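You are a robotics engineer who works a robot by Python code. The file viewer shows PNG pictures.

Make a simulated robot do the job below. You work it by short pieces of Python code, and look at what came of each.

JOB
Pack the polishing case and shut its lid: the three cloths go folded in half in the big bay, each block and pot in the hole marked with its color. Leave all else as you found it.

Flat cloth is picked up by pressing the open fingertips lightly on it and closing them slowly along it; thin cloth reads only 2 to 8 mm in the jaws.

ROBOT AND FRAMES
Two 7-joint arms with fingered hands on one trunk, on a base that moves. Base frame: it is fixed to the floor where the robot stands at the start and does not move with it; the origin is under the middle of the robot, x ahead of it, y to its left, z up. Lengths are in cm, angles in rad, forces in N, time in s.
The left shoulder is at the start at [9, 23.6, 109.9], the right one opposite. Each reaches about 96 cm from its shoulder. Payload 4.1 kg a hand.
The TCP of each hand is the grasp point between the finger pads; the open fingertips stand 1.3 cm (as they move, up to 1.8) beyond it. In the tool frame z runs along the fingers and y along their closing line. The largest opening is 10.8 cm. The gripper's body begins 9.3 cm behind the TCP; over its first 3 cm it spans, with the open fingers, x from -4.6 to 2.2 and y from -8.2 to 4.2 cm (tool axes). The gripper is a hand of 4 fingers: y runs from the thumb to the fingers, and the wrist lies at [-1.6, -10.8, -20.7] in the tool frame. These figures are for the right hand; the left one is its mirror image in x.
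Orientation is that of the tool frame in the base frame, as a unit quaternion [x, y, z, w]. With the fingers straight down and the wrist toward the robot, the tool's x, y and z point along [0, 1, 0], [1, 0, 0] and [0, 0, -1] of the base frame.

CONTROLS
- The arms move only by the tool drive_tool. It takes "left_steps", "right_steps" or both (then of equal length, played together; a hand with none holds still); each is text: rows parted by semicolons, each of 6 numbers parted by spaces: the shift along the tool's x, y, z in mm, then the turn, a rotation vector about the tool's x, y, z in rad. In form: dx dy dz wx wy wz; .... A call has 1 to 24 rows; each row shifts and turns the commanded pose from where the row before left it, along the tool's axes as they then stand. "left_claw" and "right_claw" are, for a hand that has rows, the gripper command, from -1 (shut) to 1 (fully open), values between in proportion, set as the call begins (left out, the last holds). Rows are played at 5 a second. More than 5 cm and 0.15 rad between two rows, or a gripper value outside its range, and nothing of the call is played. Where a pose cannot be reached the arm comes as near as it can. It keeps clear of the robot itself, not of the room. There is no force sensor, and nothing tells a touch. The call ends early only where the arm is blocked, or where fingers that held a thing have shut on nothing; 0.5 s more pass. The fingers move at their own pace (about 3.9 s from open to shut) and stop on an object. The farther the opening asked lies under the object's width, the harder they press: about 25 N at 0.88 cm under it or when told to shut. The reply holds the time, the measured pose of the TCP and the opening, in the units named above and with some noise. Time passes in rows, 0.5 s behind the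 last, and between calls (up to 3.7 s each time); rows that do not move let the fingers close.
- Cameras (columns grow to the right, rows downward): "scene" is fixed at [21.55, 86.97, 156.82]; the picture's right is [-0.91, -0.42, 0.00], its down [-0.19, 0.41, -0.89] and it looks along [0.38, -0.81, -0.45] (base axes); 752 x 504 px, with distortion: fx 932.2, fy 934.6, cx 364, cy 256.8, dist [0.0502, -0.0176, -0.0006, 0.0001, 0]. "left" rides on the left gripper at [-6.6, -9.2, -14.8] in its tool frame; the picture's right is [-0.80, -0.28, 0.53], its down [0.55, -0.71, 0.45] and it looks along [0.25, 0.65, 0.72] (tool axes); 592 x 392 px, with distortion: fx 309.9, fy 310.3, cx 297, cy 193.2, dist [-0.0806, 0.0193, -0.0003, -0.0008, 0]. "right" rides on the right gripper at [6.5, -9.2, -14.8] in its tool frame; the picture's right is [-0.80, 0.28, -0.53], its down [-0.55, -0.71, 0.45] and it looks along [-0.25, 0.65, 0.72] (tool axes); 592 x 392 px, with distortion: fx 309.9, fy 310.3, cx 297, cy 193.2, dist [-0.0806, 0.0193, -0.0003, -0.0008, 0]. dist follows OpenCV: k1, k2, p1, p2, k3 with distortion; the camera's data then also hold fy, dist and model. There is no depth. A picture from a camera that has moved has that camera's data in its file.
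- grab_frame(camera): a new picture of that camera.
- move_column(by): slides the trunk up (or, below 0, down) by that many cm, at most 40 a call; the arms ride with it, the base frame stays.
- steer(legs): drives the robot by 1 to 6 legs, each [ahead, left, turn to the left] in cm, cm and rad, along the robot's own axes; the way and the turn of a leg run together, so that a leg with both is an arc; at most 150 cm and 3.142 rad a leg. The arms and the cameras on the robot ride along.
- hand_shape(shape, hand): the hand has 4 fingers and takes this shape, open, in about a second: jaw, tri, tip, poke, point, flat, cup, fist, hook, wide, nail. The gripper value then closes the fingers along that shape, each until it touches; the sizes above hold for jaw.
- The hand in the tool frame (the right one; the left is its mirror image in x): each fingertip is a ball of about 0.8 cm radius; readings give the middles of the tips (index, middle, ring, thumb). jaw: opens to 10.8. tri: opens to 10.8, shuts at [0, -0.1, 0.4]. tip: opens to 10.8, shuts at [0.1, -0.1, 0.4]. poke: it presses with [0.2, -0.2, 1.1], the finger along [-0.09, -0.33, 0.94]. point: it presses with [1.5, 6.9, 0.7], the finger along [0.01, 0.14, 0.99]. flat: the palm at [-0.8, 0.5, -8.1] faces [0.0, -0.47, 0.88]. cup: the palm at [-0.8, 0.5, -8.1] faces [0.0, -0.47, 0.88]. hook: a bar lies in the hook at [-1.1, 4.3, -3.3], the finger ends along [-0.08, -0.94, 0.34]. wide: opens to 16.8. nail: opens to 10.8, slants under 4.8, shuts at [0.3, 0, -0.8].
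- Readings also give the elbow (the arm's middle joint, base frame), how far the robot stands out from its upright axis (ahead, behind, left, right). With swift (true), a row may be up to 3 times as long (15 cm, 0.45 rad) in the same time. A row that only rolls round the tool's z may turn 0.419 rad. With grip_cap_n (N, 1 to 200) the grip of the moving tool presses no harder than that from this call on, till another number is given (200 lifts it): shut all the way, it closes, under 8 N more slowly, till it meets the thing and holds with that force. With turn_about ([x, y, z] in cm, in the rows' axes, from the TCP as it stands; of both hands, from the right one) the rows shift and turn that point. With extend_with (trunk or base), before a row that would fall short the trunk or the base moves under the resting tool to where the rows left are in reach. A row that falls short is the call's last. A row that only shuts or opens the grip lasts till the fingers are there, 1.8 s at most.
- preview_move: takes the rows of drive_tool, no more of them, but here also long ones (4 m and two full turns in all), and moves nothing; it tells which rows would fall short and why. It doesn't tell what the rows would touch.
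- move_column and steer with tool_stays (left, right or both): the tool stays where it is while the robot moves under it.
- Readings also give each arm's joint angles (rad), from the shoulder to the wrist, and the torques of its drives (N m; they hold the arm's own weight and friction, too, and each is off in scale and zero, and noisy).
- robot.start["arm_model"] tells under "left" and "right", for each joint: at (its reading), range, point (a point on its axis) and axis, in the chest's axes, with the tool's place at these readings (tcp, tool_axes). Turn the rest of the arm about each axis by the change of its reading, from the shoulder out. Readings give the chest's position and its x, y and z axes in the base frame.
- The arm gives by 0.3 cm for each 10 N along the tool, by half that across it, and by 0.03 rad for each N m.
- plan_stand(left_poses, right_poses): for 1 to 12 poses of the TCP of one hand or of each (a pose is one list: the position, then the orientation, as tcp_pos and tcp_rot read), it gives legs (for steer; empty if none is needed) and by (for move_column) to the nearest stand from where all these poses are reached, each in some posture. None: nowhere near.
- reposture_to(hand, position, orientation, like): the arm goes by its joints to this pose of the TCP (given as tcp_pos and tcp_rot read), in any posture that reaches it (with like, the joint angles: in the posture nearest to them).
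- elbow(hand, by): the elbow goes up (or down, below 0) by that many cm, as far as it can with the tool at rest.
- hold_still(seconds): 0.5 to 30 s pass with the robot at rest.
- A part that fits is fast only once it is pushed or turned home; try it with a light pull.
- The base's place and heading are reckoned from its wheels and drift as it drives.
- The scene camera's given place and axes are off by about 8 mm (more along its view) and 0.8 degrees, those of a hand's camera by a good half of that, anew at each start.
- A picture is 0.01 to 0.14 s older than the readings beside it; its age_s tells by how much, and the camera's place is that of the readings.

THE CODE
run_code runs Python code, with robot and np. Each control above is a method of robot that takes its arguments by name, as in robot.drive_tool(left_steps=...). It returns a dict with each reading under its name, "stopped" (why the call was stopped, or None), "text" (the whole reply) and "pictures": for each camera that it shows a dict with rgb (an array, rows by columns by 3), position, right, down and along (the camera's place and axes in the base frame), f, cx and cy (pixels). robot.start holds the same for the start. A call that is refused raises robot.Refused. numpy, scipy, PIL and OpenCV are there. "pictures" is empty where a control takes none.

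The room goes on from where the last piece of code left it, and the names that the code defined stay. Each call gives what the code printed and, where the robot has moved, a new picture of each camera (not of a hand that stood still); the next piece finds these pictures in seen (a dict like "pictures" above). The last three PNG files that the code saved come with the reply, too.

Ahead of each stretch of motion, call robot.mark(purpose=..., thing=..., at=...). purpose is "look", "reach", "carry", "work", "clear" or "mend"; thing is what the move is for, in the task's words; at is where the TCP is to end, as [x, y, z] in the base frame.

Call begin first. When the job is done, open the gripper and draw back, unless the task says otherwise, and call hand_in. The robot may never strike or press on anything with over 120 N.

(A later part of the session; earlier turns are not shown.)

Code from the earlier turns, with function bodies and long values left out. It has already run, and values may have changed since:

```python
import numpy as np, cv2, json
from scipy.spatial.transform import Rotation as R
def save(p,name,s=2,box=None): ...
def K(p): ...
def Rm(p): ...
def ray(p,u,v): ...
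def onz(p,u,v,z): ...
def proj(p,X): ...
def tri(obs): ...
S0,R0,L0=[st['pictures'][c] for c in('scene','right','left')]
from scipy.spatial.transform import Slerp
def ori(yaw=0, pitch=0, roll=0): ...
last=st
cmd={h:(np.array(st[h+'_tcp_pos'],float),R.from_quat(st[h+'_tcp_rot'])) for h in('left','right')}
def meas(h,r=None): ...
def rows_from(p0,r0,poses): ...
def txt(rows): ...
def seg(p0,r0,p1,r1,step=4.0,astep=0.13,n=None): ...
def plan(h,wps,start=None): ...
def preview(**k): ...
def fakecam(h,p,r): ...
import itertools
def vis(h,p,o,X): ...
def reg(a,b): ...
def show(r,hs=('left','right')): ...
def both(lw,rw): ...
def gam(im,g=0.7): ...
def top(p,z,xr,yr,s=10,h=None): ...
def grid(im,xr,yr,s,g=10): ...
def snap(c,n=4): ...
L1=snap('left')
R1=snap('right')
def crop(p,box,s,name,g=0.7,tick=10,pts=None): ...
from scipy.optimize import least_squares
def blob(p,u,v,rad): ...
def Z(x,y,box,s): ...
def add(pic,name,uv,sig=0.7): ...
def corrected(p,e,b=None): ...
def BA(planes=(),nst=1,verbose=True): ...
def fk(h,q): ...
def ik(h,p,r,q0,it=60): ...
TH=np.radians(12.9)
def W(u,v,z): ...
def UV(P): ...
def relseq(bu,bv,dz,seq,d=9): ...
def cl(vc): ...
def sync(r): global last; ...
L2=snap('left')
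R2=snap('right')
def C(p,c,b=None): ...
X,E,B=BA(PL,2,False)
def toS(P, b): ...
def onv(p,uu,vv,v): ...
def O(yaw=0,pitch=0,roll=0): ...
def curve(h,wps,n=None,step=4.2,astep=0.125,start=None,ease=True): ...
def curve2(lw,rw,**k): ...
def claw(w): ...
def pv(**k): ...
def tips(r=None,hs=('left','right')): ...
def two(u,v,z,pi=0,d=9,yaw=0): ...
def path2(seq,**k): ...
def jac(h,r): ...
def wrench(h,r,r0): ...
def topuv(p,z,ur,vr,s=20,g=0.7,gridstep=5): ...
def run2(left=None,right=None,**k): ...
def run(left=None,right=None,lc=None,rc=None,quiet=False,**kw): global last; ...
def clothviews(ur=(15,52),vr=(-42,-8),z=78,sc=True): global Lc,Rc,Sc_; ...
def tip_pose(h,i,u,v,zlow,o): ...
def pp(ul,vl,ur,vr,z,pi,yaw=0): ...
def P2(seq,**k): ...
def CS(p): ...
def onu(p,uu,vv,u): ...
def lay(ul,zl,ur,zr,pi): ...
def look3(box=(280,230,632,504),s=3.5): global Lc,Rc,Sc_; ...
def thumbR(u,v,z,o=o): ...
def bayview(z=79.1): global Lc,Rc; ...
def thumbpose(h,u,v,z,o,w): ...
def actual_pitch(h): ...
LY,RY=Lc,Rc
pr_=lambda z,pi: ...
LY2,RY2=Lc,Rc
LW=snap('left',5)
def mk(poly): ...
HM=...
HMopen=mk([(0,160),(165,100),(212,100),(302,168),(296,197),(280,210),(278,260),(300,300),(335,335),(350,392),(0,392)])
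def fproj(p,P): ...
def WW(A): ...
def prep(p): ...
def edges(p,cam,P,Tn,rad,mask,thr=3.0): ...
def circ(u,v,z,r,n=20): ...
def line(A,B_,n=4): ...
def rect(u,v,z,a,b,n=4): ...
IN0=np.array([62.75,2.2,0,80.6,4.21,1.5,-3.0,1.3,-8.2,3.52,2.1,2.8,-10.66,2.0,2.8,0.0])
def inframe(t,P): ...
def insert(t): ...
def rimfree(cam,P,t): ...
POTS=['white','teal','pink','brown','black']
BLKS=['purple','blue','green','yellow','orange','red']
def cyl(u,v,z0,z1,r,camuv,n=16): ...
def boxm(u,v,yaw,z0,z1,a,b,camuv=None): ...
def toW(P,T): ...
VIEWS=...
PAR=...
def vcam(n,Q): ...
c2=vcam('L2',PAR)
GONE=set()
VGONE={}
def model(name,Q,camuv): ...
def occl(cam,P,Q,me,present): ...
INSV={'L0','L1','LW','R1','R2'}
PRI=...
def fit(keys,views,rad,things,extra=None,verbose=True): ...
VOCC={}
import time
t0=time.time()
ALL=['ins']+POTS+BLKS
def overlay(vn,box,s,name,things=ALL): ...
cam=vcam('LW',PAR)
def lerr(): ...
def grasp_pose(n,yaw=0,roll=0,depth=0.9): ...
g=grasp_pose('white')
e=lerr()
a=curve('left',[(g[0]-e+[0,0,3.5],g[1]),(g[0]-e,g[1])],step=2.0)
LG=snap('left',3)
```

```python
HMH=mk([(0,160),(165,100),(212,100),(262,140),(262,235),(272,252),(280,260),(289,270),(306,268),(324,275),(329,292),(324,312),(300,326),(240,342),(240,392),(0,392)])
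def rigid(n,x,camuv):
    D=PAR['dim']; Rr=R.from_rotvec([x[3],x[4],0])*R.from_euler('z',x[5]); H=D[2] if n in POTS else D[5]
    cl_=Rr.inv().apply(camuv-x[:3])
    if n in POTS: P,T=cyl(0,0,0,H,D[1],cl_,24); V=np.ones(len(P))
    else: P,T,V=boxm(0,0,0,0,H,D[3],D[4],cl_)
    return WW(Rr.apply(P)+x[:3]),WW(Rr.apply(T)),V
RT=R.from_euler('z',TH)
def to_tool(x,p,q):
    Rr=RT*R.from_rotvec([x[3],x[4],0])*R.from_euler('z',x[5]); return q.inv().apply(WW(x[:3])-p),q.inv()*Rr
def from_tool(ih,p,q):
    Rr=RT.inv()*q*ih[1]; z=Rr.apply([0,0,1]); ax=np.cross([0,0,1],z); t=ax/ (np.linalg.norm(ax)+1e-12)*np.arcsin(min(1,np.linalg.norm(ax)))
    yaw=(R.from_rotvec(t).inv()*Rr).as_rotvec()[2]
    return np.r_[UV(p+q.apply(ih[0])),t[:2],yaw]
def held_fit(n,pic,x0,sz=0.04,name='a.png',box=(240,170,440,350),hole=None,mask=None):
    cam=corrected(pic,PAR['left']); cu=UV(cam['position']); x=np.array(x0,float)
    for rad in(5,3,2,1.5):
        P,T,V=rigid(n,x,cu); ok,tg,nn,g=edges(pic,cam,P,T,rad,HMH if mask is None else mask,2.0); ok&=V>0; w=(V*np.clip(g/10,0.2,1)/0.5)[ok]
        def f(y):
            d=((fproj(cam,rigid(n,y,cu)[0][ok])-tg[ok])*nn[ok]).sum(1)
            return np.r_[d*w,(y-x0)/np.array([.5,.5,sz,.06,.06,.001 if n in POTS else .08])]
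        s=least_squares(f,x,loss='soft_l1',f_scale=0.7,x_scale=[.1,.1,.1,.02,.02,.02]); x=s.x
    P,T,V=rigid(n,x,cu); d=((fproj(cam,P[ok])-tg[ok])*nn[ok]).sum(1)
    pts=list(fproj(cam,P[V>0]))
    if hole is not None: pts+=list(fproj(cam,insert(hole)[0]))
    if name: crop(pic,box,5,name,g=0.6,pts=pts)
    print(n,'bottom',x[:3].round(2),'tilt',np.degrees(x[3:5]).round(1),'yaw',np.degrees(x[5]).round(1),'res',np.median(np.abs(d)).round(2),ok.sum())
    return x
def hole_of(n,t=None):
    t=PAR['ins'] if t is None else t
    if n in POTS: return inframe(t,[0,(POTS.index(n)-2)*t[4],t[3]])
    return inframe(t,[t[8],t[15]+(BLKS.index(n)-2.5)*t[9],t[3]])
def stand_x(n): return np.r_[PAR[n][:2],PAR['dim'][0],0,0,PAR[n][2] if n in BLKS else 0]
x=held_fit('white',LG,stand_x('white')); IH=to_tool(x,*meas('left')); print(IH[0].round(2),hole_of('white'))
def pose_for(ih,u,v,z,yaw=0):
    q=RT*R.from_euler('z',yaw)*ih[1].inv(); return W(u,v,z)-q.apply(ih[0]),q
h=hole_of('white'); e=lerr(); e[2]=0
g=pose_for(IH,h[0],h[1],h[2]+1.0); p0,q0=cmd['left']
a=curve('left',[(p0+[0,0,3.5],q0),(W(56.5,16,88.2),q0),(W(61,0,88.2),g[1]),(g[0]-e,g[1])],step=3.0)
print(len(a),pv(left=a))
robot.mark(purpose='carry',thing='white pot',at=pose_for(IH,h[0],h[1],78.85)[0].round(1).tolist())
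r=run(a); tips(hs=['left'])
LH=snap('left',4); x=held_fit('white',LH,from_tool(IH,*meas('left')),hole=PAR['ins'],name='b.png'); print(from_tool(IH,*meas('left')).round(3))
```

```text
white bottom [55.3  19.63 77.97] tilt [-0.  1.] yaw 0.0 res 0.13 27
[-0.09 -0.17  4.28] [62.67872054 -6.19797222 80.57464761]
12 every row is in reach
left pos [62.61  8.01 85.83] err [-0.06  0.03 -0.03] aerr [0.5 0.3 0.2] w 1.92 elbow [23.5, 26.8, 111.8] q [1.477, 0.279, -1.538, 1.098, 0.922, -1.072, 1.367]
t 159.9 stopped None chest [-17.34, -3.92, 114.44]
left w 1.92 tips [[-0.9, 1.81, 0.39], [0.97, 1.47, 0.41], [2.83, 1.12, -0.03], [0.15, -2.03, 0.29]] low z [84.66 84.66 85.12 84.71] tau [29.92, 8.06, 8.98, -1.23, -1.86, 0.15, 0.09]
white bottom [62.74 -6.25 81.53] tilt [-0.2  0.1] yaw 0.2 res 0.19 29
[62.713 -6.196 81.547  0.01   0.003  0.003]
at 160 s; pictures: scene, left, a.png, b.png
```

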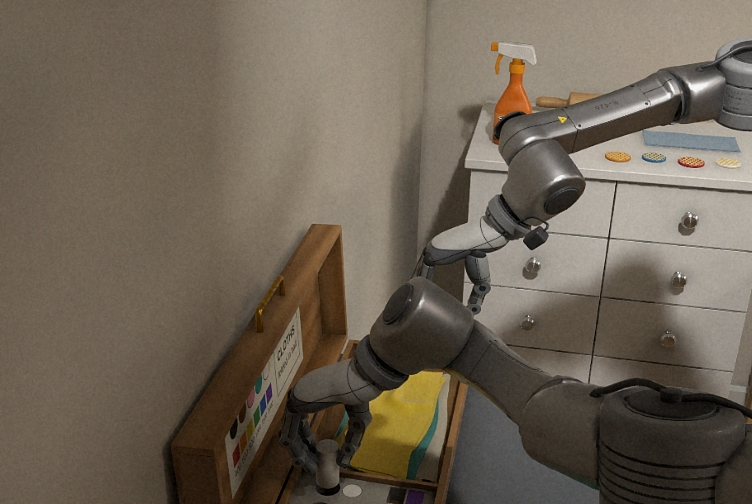

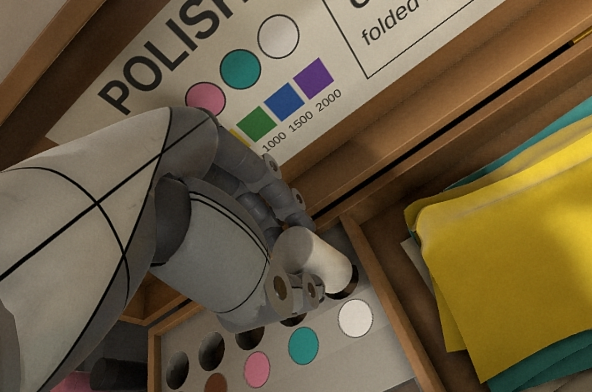

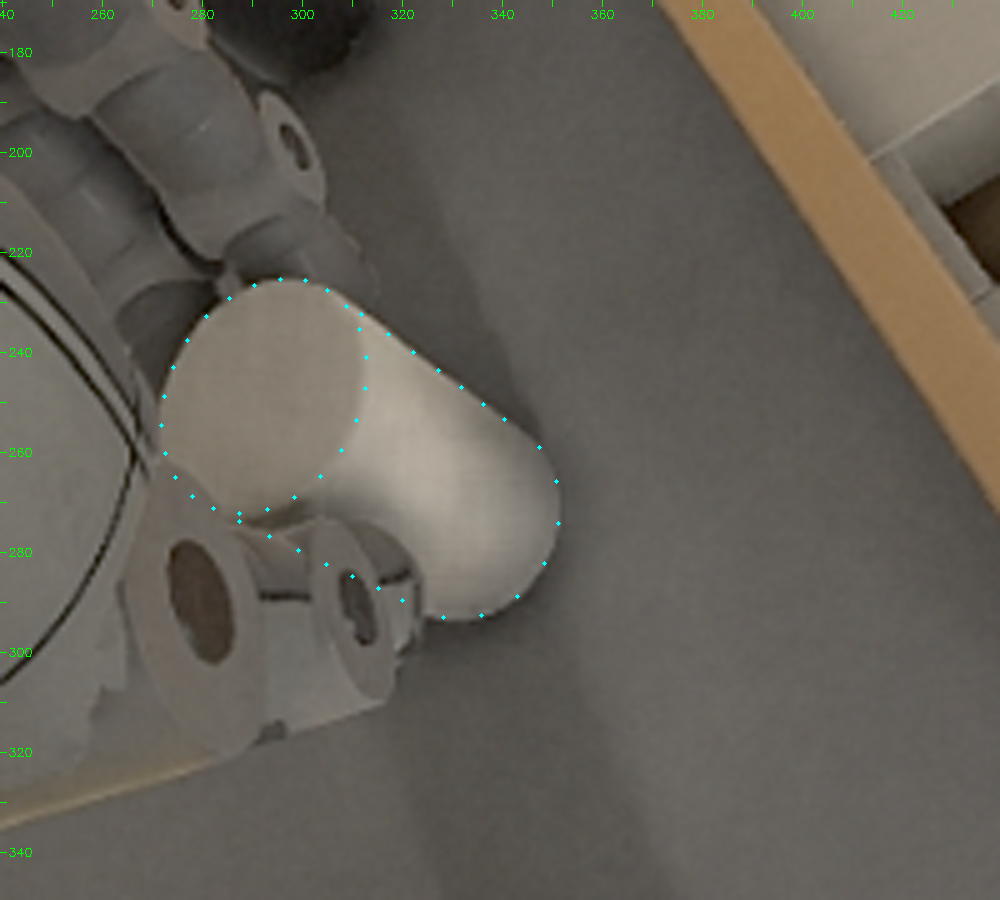

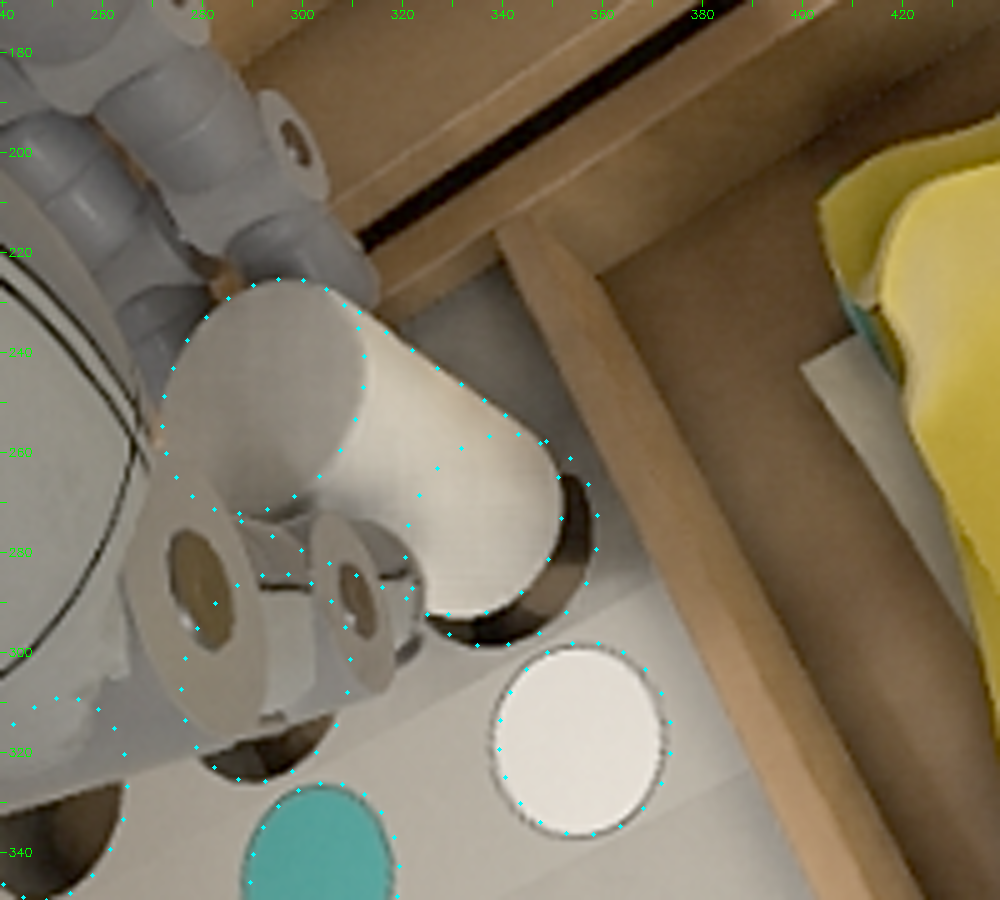

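```python
PLACED={}
def sil_mask(cam,items,base):
    m=base.copy()
    for n,x in items:
        P,T,V=rigid(n,x,UV(cam['position'])); uv=fproj(cam,P)
        if np.abs(uv).max()>3000: continue
        hull=cv2.convexHull(uv.astype(np.int32)); cv2.fillPoly(m,[hull],0); cv2.polylines(m,[hull],True,0,7)
    return m
def hole_fit(pic,n,x):
    cam=corrected(pic,PAR['left']); t=PAR['ins'].copy(); m=sil_mask(cam,[(n,x)]+list(PLACED.items()),HM); hc=WW(hole_of(n))
    for rad in(3,1.5):
        P,T=insert(t); ok,tg,nn,g=edges(pic,cam,P,T,rad,m); ok&=rimfree(cam,P,t)
        w=(np.clip(g/12,.2,1)*np.exp(-np.linalg.norm(P-hc,axis=1)/6))[ok]/0.4
        def f(y):
            tt=t.copy(); tt[:2]=y; return np.r_[((fproj(cam,insert(tt)[0][ok])-tg[ok])*nn[ok]).sum(1)*w,(y-PAR['ins'][:2])/0.3]
        t[:2]=least_squares(f,t[:2],loss='soft_l1').x
    h=hole_of(n,t); print('hole',h.round(2),'shift',(t[:2]-PAR['ins'][:2]).round(2),ok.sum()); return h,t
FLOOR=78.85
def insert_path(n,x,h,t):
    p,q=meas('left'); ih=to_tool(x,p,q); yaw=t[2] if n in BLKS else x[5]
    g1=pose_for(ih,h[0],h[1],h[2]+0.45,yaw); dq=cmd['left'][1]*q.inv(); e=cmd['left'][0]-p
    pz=lambda z:(g1[0]+e+[0,0,z-(h[2]+0.45)],dq*g1[1])
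    return ih,pz
h,t=hole_fit(LH,'white',x); IH,pz=insert_path('white',x,h,t)
a=[pz(h[2]+0.5),pz(h[2]+0.3),pz(h[2]-0.1),pz(h[2]-0.6),pz(h[2]-1.1),pz(FLOOR+0.1)]
rf=last; r=run(a); tips(hs=['left']); print(wrench('left',r,rf))
LI=snap('left',3); x=held_fit('white',LI,from_tool(IH,*meas('left')),sz=0.3,hole=t,name='b.png'); print(from_tool(IH,*meas('left')).round(3))
```

```text
hole [62.69 -6.12 80.57] shift [0.01 0.08] 25
left pos [62.51  8.09 83.2 ] err [-0.08  0.01 -0.08] aerr [0.3 0.3 0.2] w 2.02 elbow [23.3, 26.5, 110.1] q [1.438, 0.26, -1.548, 1.07, 0.885, -1.044, 1.377]
t 161.6 stopped None chest [-17.34, -3.92, 114.44]
left w 2.02 tips [[-0.9, 1.81, 0.39], [0.99, 1.48, 0.34], [2.83, 1.12, -0.03], [0.15, -2.03, 0.29]] low z [82.03 82.1  82.49 82.08] tau [30.33, 8.47, 9.19, -1.21, -1.68, 0.08, 0.1]
[ 0.86 -0.81 -1.23  0.13 -0.21  0.05]
white bottom [62.57 -6.12 78.9 ] tilt [0.6 1.2] yaw 0.2 res 0.12 26
[62.666 -6.156 78.898 -0.005  0.     0.003]
at 162 s; pictures: scene, left, b.png
```

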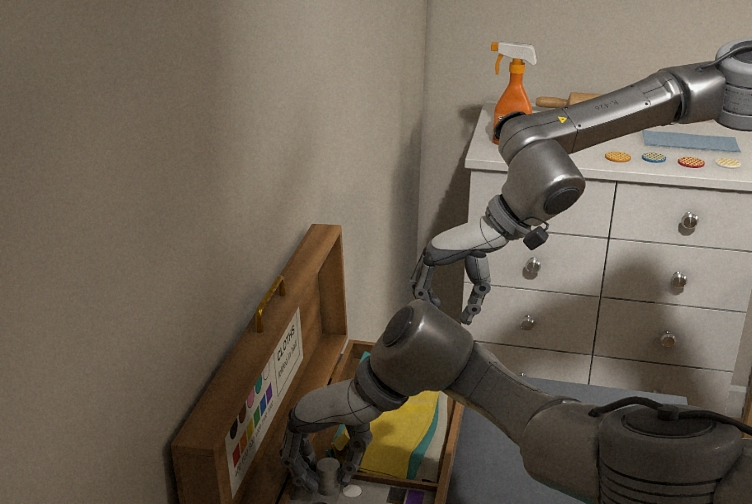

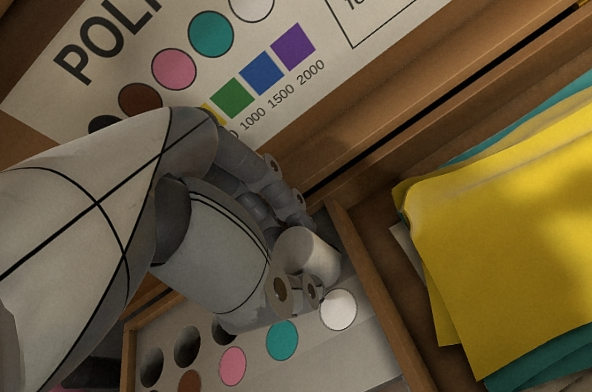

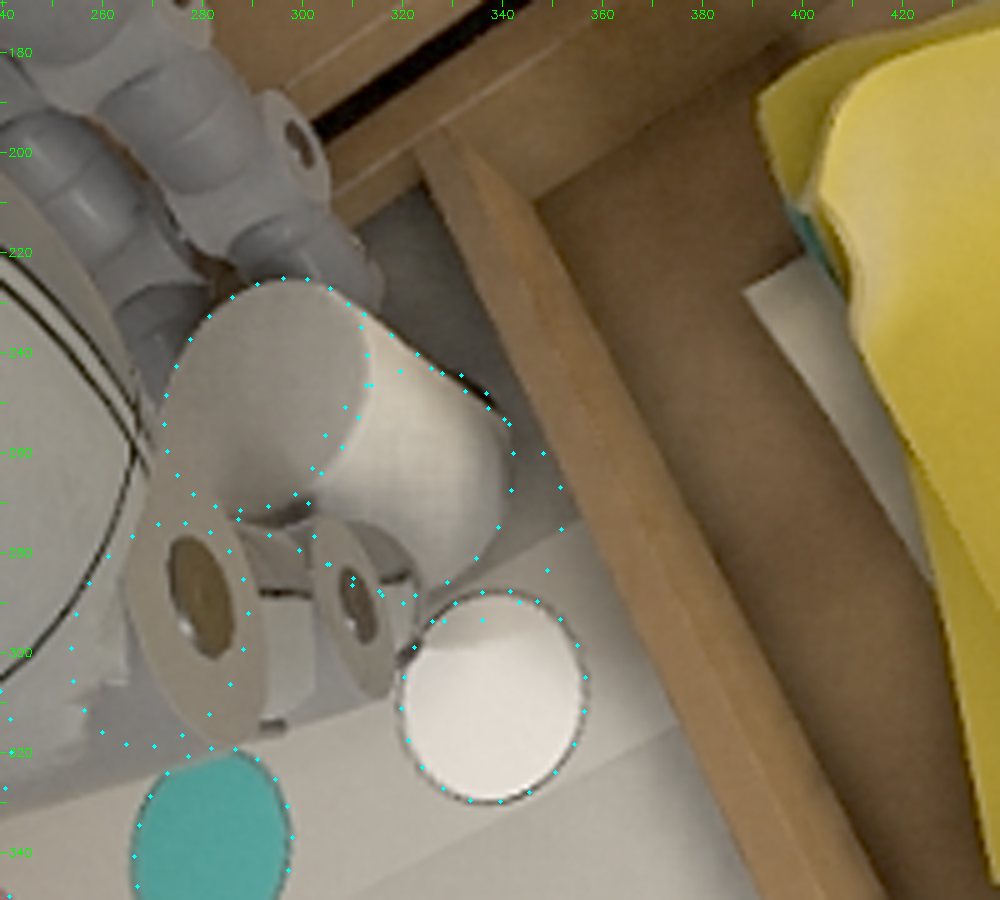

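```python
def handpts(w,ring=None):
    S=[]
    def cap(a,b,r0,r1): S.extend([(np.array(a)+(np.array(b)-np.array(a))*t,r0+(r1-r0)*t) for t in np.linspace(0,1,5)])
    for i,x in enumerate((-0.85,0.95,2.75)):
        y=(w if (i<2 or ring is None) else ring)/2+0.8; z=0.4 if i<2 else 0.05
        J=[(x,y,z),(x,y+1.4,z-1.2),(x,y+2.3,z-4.3),(x,2.8,-8)]
        for k in range(3): cap(J[k],J[k+1],(.85,.9,1.0)[k],(.9,1.0,1.3)[k])
    y=-(w/2+.8); x=0.07*w; J=[(x,y,.25),(x,y-.8,-1.85),(x,y-1.9,-5.7),(0.5,-4,-10)]
    for k in range(3): cap(J[k],J[k+1],(.85,1.0,1.3)[k],(1.0,1.3,2)[k])
    S+=[(np.array(a,float),r) for a,r in[((3,1,-10),2.2),((0,1,-10),2.4),((2,-3,-13),3),((1.6,-7,-16),4.3),((1.6,-10.8,-20.7),6),((-6.6,-9.2,-14.8),2.2)]]
    return np.array([s[0] for s in S]),np.array([s[1] for s in S])
def sdbox(P,c,half,yaw=0):
    d=P-np.array(c); cs,sn=np.cos(yaw),np.sin(yaw); d=np.abs(np.c_[cs*d[:,0]+sn*d[:,1],-sn*d[:,0]+cs*d[:,1],d[:,2]])-np.array(half)
    return np.linalg.norm(np.maximum(d,0),axis=1)+np.minimum(d.max(1),0)
def clear(pose,w,skip=(),ring=None,state=None):
    A,r=handpts(w,ring); P=np.array([UV(x) for x in pose[0]+pose[1].apply(A)]); D=PAR['dim']; out={}
    for n in POTS+BLKS:
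        if n in skip: continue
        inh=(n in PLACED) if state is None else (n in state)
        x=np.r_[hole_of(n)[:2],FLOOR,0,0,0] if inh else stand_x(n)
        if n in POTS:
            d=np.c_[np.linalg.norm(P[:,:2]-x[:2],axis=1)-D[1],P[:,2]-(x[2]+D[2])]; s=np.linalg.norm(np.maximum(d,0),axis=1)+np.minimum(d.max(1),0)
        else: s=sdbox(P,[x[0],x[1],x[2]+D[5]/2],[D[3]/2,D[4]/2,D[5]/2],x[5])
        out[n]=(s-r).min()
    out['wall']=(73.2-P[:,0]-r).min(); out['case']=(sdbox(P,[58.2,-12.7,79.6],[9.5,26.3,1.7])-r).min()
    out['lidL']=(sdbox(P,[70.8,13.05,90.8],[2.5,.45,9.4])-r).min(); out['lidT']=(sdbox(P,[71,-12.7,99.8],[2.3,26.3,.5])-r).min(); out['lidB']=(sdbox(P,[70.3,-12.7,82],[2.3,26.3,.5])-r).min()
    return sorted((round(float(v),1),k) for k,v in out.items())[:3]
order=POTS+BLKS
for i,n in enumerate(POTS[1:],1):
    print(n,[(y,min(clear(grasp_pose(n,y),4.7,[n],None,order[:i])[0],clear(grasp_pose(n,y),2.4,[n],0,order[:i])[0])) for y in(-45,-30,0,20,30,45,60)])
    h=hole_of(n); print('   in hole',[(y,clear((W(h[0],h[1],83.1),O(y)),3.4,[n],None,order[:i])[0],clear((W(h[0],h[1],87),O(y)),3.4,[n],None,order[:i])[0]) for y in(-25,-15,0,15,25)])
for i,n in enumerate(BLKS,5):
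    for y in np.degrees(PAR[n][2])+np.array([0,180 if PAR[n][2]<0 else -180]):
        if abs(y)<115: print(n,round(y),[(ro,clear(grasp_pose(n,y,ro),3.5,[n],None,order[:i])[0],clear(grasp_pose(n,y,ro),1.7,[n],0,order[:i])[0]) for ro in(0,-20,20)])
```

```text
teal [(-45, (-0.4, 'green')), (-30, (0.4, 'green')), (0, (-0.6, 'red')), (20, (0.2, 'red')), (30, (0.9, 'red')), (45, (1.8, 'red')), (60, (1.8, 'red'))]
   in hole [(-25, (0.5, 'case'), (2.3, 'lidT')), (-15, (0.5, 'case'), (2.5, 'white')), (0, (0.5, 'case'), (3.0, 'white')), (15, (0.5, 'case'), (3.2, 'lidT')), (25, (0.5, 'case'), (3.1, 'white'))]
pink [(-45, (0.1, 'wall')), (-30, (-0.2, 'wall')), (0, (0.4, 'wall')), (20, (0.4, 'wall')), (30, (0.1, 'green')), (45, (-0.5, 'green')), (60, (-0.5, 'green'))]
   in hole [(-25, (0.5, 'case'), (2.3, 'lidT')), (-15, (0.5, 'case'), (2.5, 'teal')), (0, (0.5, 'case'), (3.0, 'teal')), (15, (0.5, 'case'), (3.2, 'lidT')), (25, (0.5, 'case'), (3.1, 'teal'))]
brown [(-45, (2.0, 'yellow')), (-30, (1.4, 'yellow')), (0, (0.7, 'yellow')), (20, (-0.2, 'yellow')), (30, (-0.8, 'yellow')), (45, (-1.2, 'yellow')), (60, (-0.8, 'yellow'))]
   in hole [(-25, (0.5, 'case'), (2.3, 'lidT')), (-15, (0.5, 'case'), (2.5, 'pink')), (0, (0.5, 'case'), (2.5, 'lidL')), (15, (0.5, 'case'), (1.9, 'lidL')), (25, (0.5, 'case'), (2.0, 'lidL'))]
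black [(-45, (-0.1, 'lidL')), (-30, (0.8, 'lidL')), (0, (1.8, 'wall')), (20, (1.8, 'wall')), (30, (2.1, 'wall')), (45, (2.3, 'case')), (60, (1.2, 'lidT'))]
   in hole [(-25, (0.4, 'lidL'), (0.4, 'lidL')), (-15, (-0.4, 'lidL'), (-0.4, 'lidL')), (0, (-0.1, 'lidL'), (-0.1, 'lidL')), (15, (0.3, 'lidL'), (0.3, 'lidL')), (25, (0.2, 'lidL'), (0.2, 'lidL'))]
purple 44 [(0, (5.3, 'case'), (5.4, 'case')), (-20, (5.2, 'case'), (5.4, 'case')), (20, (5.1, 'case'), (5.2, 'case'))]
blue 80 [(0, (1.5, 'yellow'), (1.9, 'yellow')), (-20, (1.8, 'yellow'), (2.2, 'yellow')), (20, (1.0, 'yellow'), (1.3, 'yellow'))]
blue -100 [(0, (-0.8, 'yellow'), (0.6, 'yellow')), (-20, (-1.0, 'yellow'), (0.2, 'yellow')), (20, (-0.2, 'yellow'), (0.9, 'yellow'))]
green -87 [(0, (-1.6, 'wall'), (-1.6, 'wall')), (-20, (-8.6, 'wall'), (-8.6, 'wall')), (20, (1.8, 'wall'), (1.9, 'wall'))]
green 93 [(0, (-4.1, 'wall'), (-4.1, 'wall')), (-20, (1.3, 'wall'), (1.3, 'wall')), (20, (-8.8, 'wall'), (-8.8, 'wall'))]
yellow -39 [(0, (2.0, 'red'), (3.1, 'red')), (-20, (1.2, 'red'), (2.4, 'red')), (20, (2.6, 'red'), (3.7, 'red'))]
orange -40 [(0, (3.5, 'red'), (4.0, 'red')), (-20, (2.7, 'red'), (3.3, 'red')), (20, (3.9, 'red'), (4.5, 'red'))]
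red -70 [(0, (8.0, 'wall'), (8.0, 'wall')), (-20, (2.9, 'wall'), (2.9, 'wall')), (20, (9.0, 'wall'), (9.6, 'wall'))]
red 110 [(0, (1.6, 'wall'), (1.6, 'wall')), (-20, (6.7, 'wall'), (6.7, 'wall')), (20, (-2.8, 'wall'), (-2.8, 'wall'))]
at 162 s; pictures: none, as the robot has not moved
```

```python
def release_and_go(n,nxt,yaw,w,roll=0,wrel=3.5,hover=4.3,via=None):
    h=hole_of(n); PLACED[n]=np.r_[h[:2],FLOOR,0,0,PAR['ins'][2]]; GONE.add(n)
    p0,q0=cmd['left']; u0=UV(p0)
    robot.mark(purpose='clear',thing=n+(' pot' if n in POTS else ' block'),at=(p0+[0,0,4.5]).round(1).tolist())
    run([(p0,q0)]*3+[(p0+[0,0,1.0],q0),(p0+[0,0,3.0],q0)],lc=claw(wrel),quiet=True)
    if nxt is None: return
    g=grasp_pose(nxt,yaw,roll); ug=UV(g[0])
    robot.mark(purpose='reach',thing=nxt+(' pot' if nxt in POTS else ' block'),at=g[0].round(1).tolist())
    mid=Slerp([0,1],R.concatenate([q0,g[1]]))
    wps=[(W(min(u0[0],60),u0[1]+1.5,88.8),q0)]
    if via is None: via=[(W(min(u0[0],59.5)*0.5+min(ug[0],59.5)*0.5,max(u0[1]+6,17),89.3),mid(0.5))]
    wps+=via+[(g[0]+[0,0,hover],g[1])]
    a=curve('left',wps,step=4.0,astep=0.13)
    cl=min(clear(p,w)[0] for p in a); t_=pv(left=a); print(len(a),cl,t_)
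    assert cl[0]>0.3 and t_.startswith('every')
    run(a,lc=claw(w))
def refine(n,tag):
    p=snap('left',4); VIEWS[tag]=(p,'left',1,HM); VGONE[tag]=set(GONE); old=PAR[n].copy()
    vs=[v for v in VIEWS if n not in VGONE.get(v,())]
    for rad in(3,2,1.5): fit([n],[tag]+(['L2','L1'] if n in BLKS else []),rad,[n],verbose=False)
    print(n,'was',old.round(2),'now',PAR[n].round(2),np.degrees(PAR[n][2:]).round(1))
    overlay(tag,(260,170,440,350),5,'a.png',[n]); return p
release_and_go('white','teal',45,4.6); refine('teal','Lteal');
```

```text
14 (2.2, 'wall') every row is in reach
left pos [55.27 51.91 86.57] err [-0.1   0.11  0.09] aerr [0.  0.5 0.1] w 4.45 elbow [14.1, 46.7, 113.4] q [1.33, 0.843, -1.503, 1.162, 0.976, -1.203, 1.585]
t 167.3 stopped None chest [-17.37, -3.77, 114.38]
teal was [65.52 38.26] now [65.44 38.14] []
at 167 s; pictures: scene, left, a.png
```

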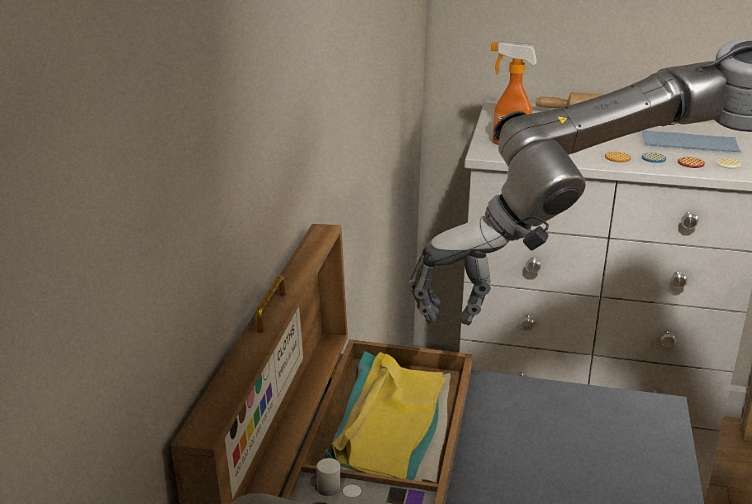

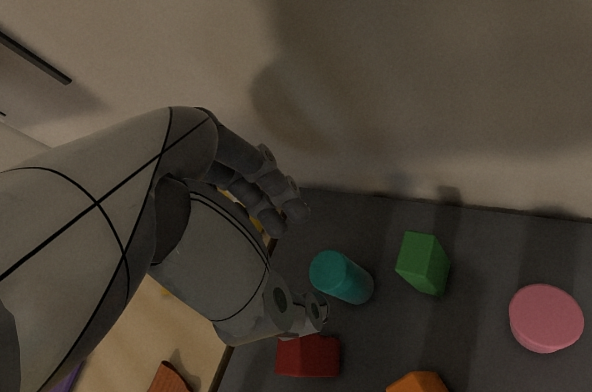

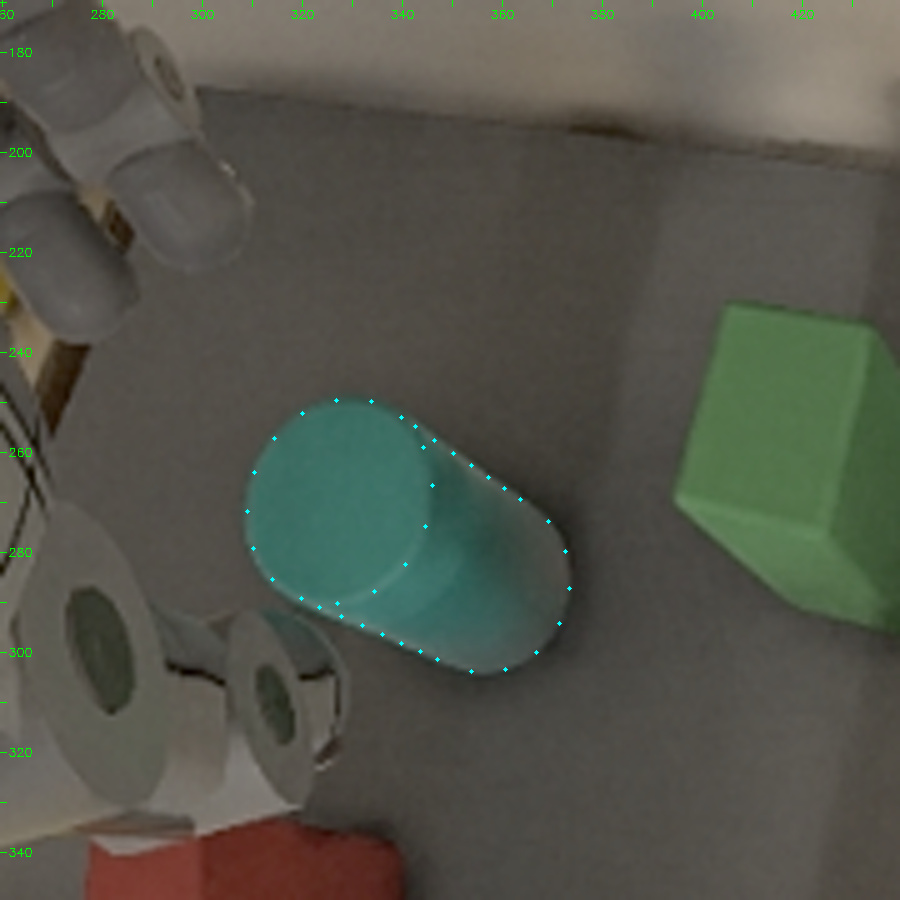

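```python
def label(n): return n+(' pot' if n in POTS else ' block')
def pick(n,yaw,roll=0,back=0,depth=0.9,rows=7):
    global IH,LG
    g=grasp_pose(n,yaw,roll,depth); e=lerr(); e[2]=0.05; tgt=g[0]-e-W(back,0,0)
    a=curve('left',[(tgt+[0,0,2.4],g[1]),(tgt,g[1])],step=1.8)
    run(a,quiet=True); print('at',UV(meas('left')[0]).round(2),'want',UV(g[0]).round(2))
    r=run([a[-1]]*rows,lc=-1,grip_cap_n=10,quiet=True); tips(hs=['left'])
    LG=snap('left',4); x0=stand_x(n)
    x0[5]=np.radians(yaw) if n in POTS else x0[5]+np.pi*np.round((np.radians(yaw)-x0[5])/np.pi)
    x=held_fit(n,LG,x0); IH=to_tool(x,*meas('left'))
    return x,r['left_width']
def carry(n,fyaw=0):
    global LH,XH,HH,TT
    h=hole_of(n); e=lerr(); e[2]=0
    g=pose_for(IH,h[0],h[1],h[2]+1.0,np.radians(fyaw) if n in POTS else PAR['ins'][2]); p0,q0=cmd['left']; u0=UV(p0); ug=UV(g[0])
    mid=Slerp([0,1],R.concatenate([q0,g[1]])); zc=u0[2]+6.8
    wps=[(p0+[0,0,3.2],q0),(W(min(u0[0],max(u0[0]-1.2,ug[0]-2)),u0[1]-0.7,zc-0.4),mid(0.05))]
    if u0[1]>25: wps+=[(W(min(60,(u0[0]+ug[0])/2),max(19,ug[1]+6),zc),mid(0.75))]
    wps+=[(W(ug[0]-(2.0 if n in POTS else 0),ug[1]+(3 if ug[1]<8 else 1.2),ug[2]+2.2),g[1]),(g[0]-e,g[1])]
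    a=curve('left',wps,step=3.3,astep=0.12)
    cl=min(clear(p,2.5,[n],0)[0] for p in a); t_=pv(left=a); print(len(a),cl,t_)
    # clearance of the held thing's foot over the standing parts
    m=9
    for p in a:
        xb=from_tool(IH,*p)
        for k in POTS+BLKS:
            if k==n: continue
            c=PLACED[k][:2] if k in PLACED else PAR[k][:2]; top=(FLOOR if k in PLACED else 78)+(5.15 if k in POTS else 5.65)
            m=min(m,max(np.linalg.norm(xb[:2]-c)-(2.9 if k not in PLACED else 2.7),xb[2]-top))
        if 47<xb[0]<69 and xb[1]<15 and (xb[1]>11.1 and np.linalg.norm(xb[:2]-h[:2])>0.4): m=min(m,xb[2]-81.35)
    print('foot clearance',round(m,2))
    assert cl[0]>0.1 and t_.startswith('every') and m>0.4
    robot.mark(purpose='carry',thing=label(n),at=(g[0]-[0,0,h[2]+1-FLOOR]).round(1).tolist())
    run(a); tips(hs=['left'])
    LH=snap('left',4); xe=from_tool(IH,*meas('left')); print('expected',xe[:3].round(2))
    XH=held_fit(n,LH,xe,hole=PAR['ins'],name='b.png'); HH,TT=hole_fit(LH,n,XH)
def insert_it(n):
    global IH
    IH,pz=insert_path(n,XH,HH,TT); z=HH[2]
    a=[pz(z+0.5),pz(z+0.3),pz(z-0.1),pz(z-0.6),pz(z-1.1),pz(FLOOR+0.1)]
    rf=last; r=run(a); F=wrench('left',r,rf); print('force',F); tips(hs=['left'])
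    LI=snap('left',3); xe=from_tool(IH,*meas('left')); x=held_fit(n,LI,xe,sz=0.3,hole=TT,name='c.png')
    top=lambda x:x[:3]+R.from_rotvec([x[3],x[4],0]).apply([0,0,5.3])
    d=np.linalg.norm(top(x)-top(xe)); ez=lerr()[2]; print('top moved in hand',d.round(2),'z err',ez.round(2))
    return d<0.3 and ez<0.25 and not r['stopped']
x,w=pick('teal',45)
assert 1.5<w<2.8
carry('teal')
```

```text
at [65.44 37.96 82.19] want [65.46 38.01 82.18]
left w 2.02 tips [[-0.95, 1.82, 0.57], [1.03, 1.72, 0.43], [2.77, 1.13, -0.02], [0.11, -1.9, 0.31]] low z [80.83 80.98 81.44 81.1 ] tau [29.43, 11.22, 9.3, -1.46, -1.8, -0.04, 0.07]
teal bottom [65.29 38.01 77.97] tilt [0.3 1.8] yaw 45.0 res 0.18 27
16 (2.1, 'white') every row is in reach
foot clearance 0.89
left pos [61.55 12.03 85.73] err [-0.1   0.06 -0.09] aerr [0.3 0.2 0.1] w 1.97 elbow [22.4, 31.5, 111.7] q [1.429, 0.396, -1.51, 1.222, 0.878, -1.058, 1.382]
t 176.1 stopped None chest [-17.35, -3.89, 114.69]
left w 1.97 tips [[-0.88, 1.7, 0.39], [1.01, 1.62, 0.39], [2.77, 1.13, -0.02], [0.1, -2.06, 0.3]] low z [84.58 84.55 84.92 84.6 ] tau [29.89, 9.25, 10.31, -0.24, -1.71, 0.04, 0.07]
expected [62.68 -1.98 81.49]
teal bottom [62.71 -1.98 81.47] tilt [-0.9 -0.3] yaw 0.1 res 0.19 28
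hole [62.69 -1.93 80.57] shift [0.02 0.06] 48
at 176 s; pictures: scene, left, a.png, b.png
```

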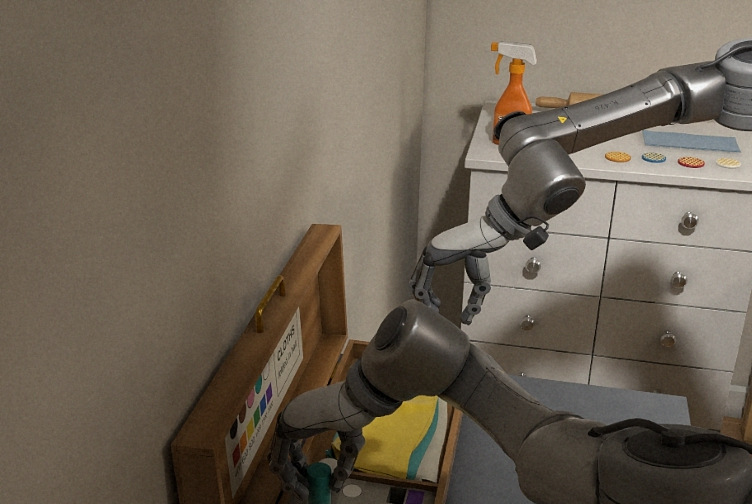

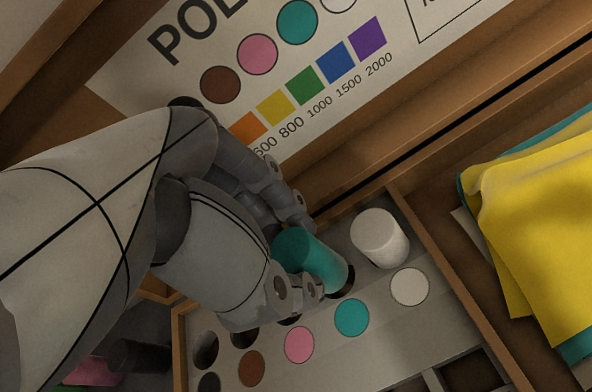

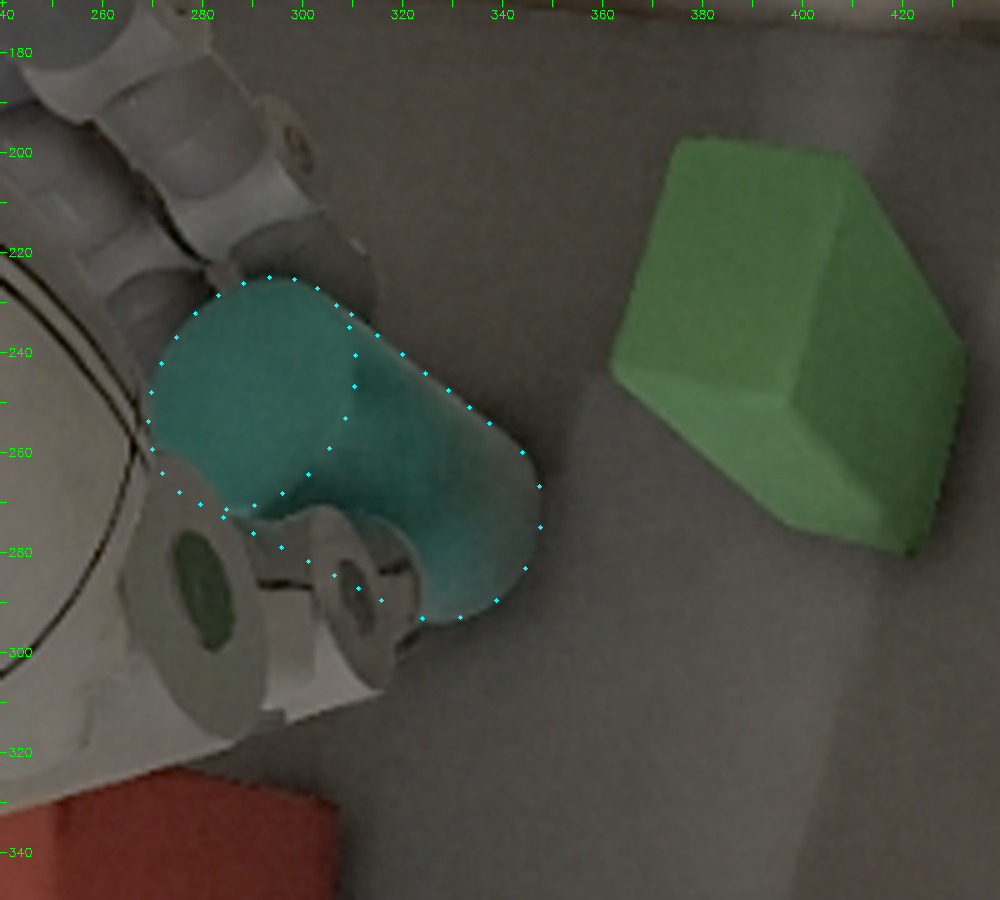

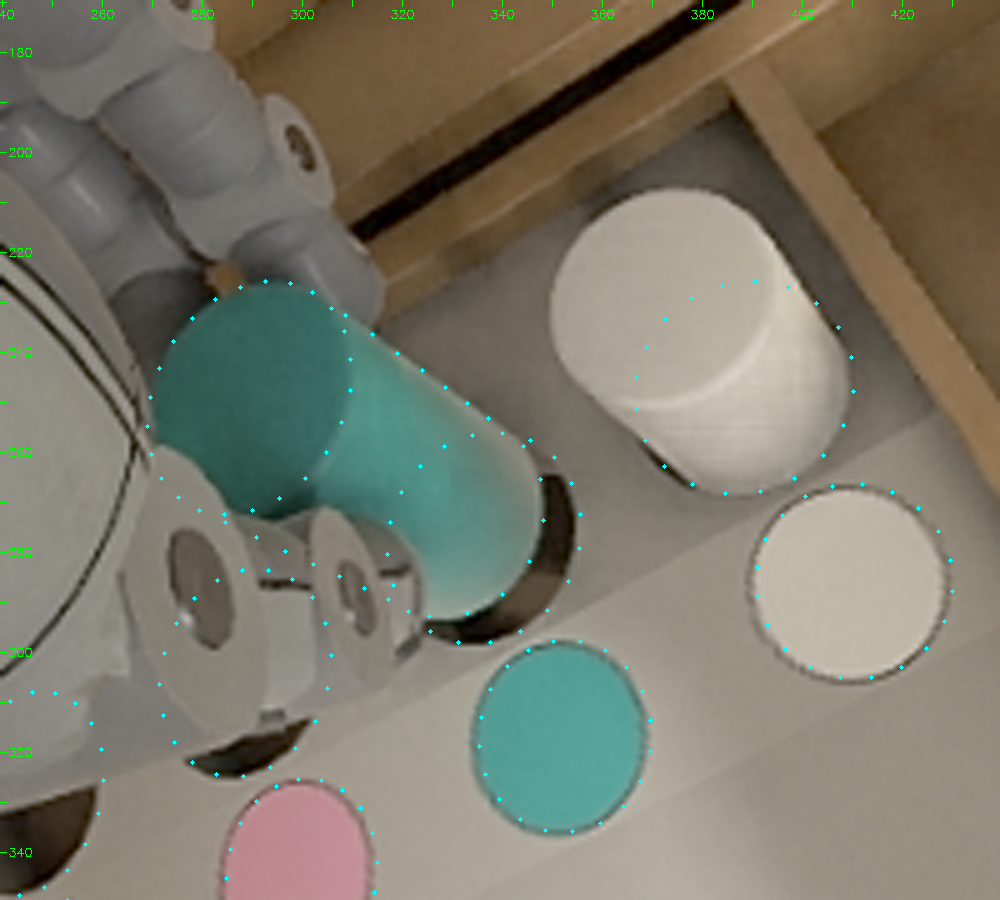

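```python
PAR['ins'][:2]+=[0.015,0.06]
ok=insert_it('teal'); print(ok)
if ok:
    for n in('pink','green'):
        for rad in(3,1.5): fit([n],['Lteal','L2','LY2','L1'],rad,[n],verbose=False)
        print(n,PAR[n].round(2))
    print([(y,clear(grasp_pose('pink',y),4.0,['pink'])) for y in(0,8,15,22)])
    release_and_go('teal','pink',10,4.0); refine('pink','Lpink')
```

```text
left pos [61.57 12.1  83.23] err [-0.09  0.15 -0.07] aerr [0.3 0.1 0.1] w 2.04 elbow [22.4, 30.7, 110.1] q [1.4, 0.365, -1.524, 1.176, 0.853, -1.04, 1.377]
t 177.8 stopped None chest [-17.34, -3.89, 114.69]
force [-3.33  2.43  1.93 -0.4  -0.2  -0.16]
left w 2.04 tips [[-0.88, 1.7, 0.39], [1.05, 1.62, 0.4], [2.77, 1.13, -0.02], [0.14, -1.97, 0.25]] low z [82.06 82.05 82.46 82.16] tau [30.11, 8.11, 9.63, -0.67, -1.77, 0.17, 0.07]
teal bottom [63.04 -1.73 78.65] tilt [-0.1 -0.6] yaw 0.1 res 0.26 25
top moved in hand 0.44 z err -0.07
False
at 178 s; pictures: scene, left, c.png
```

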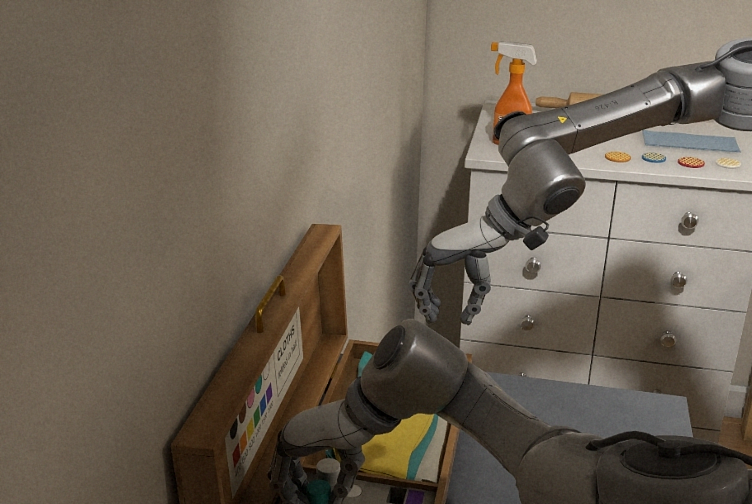

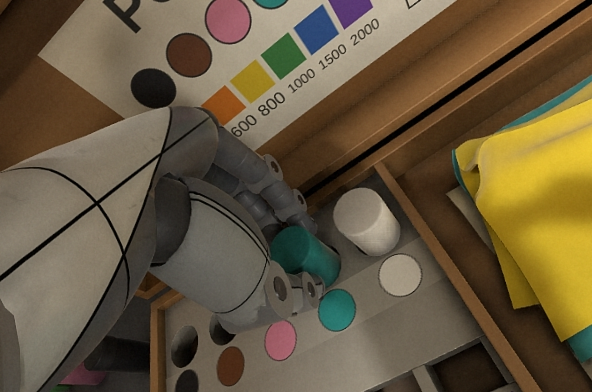

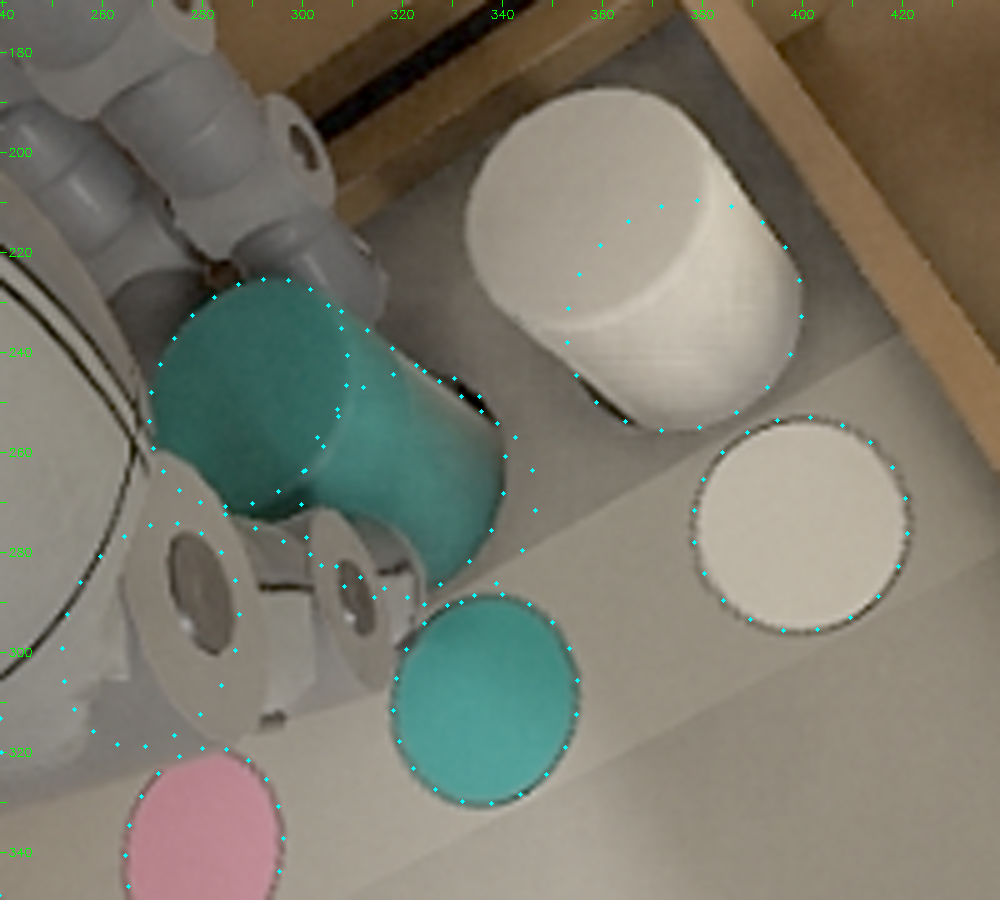

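```python
def insert_it(n):
    global IH
    IH,pz=insert_path(n,XH,HH,TT); z=HH[2]
    a=[pz(z+0.5),pz(z+0.3),pz(z-0.1),pz(z-0.6),pz(z-1.1),pz(FLOOR+0.1)]
    rf=last; r=run(a); F=wrench('left',r,rf); print('force',F); tips(hs=['left'])
    LI=snap('left',3); xe=from_tool(IH,*meas('left')); x=held_fit(n,LI,xe,sz=0.05,hole=TT,name='c.png')
    top=lambda x:fproj(corrected(LI,PAR['left']),WW(x[:3]+R.from_rotvec([x[3],x[4],0]).apply([0,0,5.3]))[None])[0]
    d=np.linalg.norm(top(x)-top(xe)); ez=lerr()[2]; print('top moved px',d.round(2),'z err',ez.round(2))
    return d<2.5 and ez<0.22 and F[2]<8 and not r['stopped']
for n in('pink','green'):
    for rad in(3,1.5): fit([n],['Lteal','L2','LY2','L1'],rad,[n],verbose=False)
    print(n,PAR[n].round(2))
print([(y,clear(grasp_pose('pink',y),4.0,['pink','teal'])) for y in(0,8,15,22)])
release_and_go('teal','pink',10,4.0); refine('pink','Lpink');
```

```text
pink [66.4  26.49]
green [67.74 32.77 -1.59]
[(0, [(0.8, 'wall'), (1.9, 'green'), (2.6, 'orange')]), (8, [(0.7, 'wall'), (1.5, 'green'), (3.0, 'orange')]), (15, [(0.7, 'wall'), (1.0, 'green'), (3.4, 'orange')]), (22, [(0.5, 'green'), (0.8, 'wall'), (3.9, 'orange')])]
10 (0.7, 'wall') every row is in reach
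left pos [58.61 40.58 86.53] err [-0.16  0.06  0.05] aerr [ 0.2  0.  -0.1] w 3.93 elbow [14.8, 46.0, 113.7] q [1.328, 0.815, -1.492, 1.283, 0.972, -0.929, 1.194]
t 183.1 stopped None chest [-17.38, -3.78, 115.09]
pink was [66.4  26.49] now [66.48 26.55] []
at 183 s; pictures: scene, left, a.png
```

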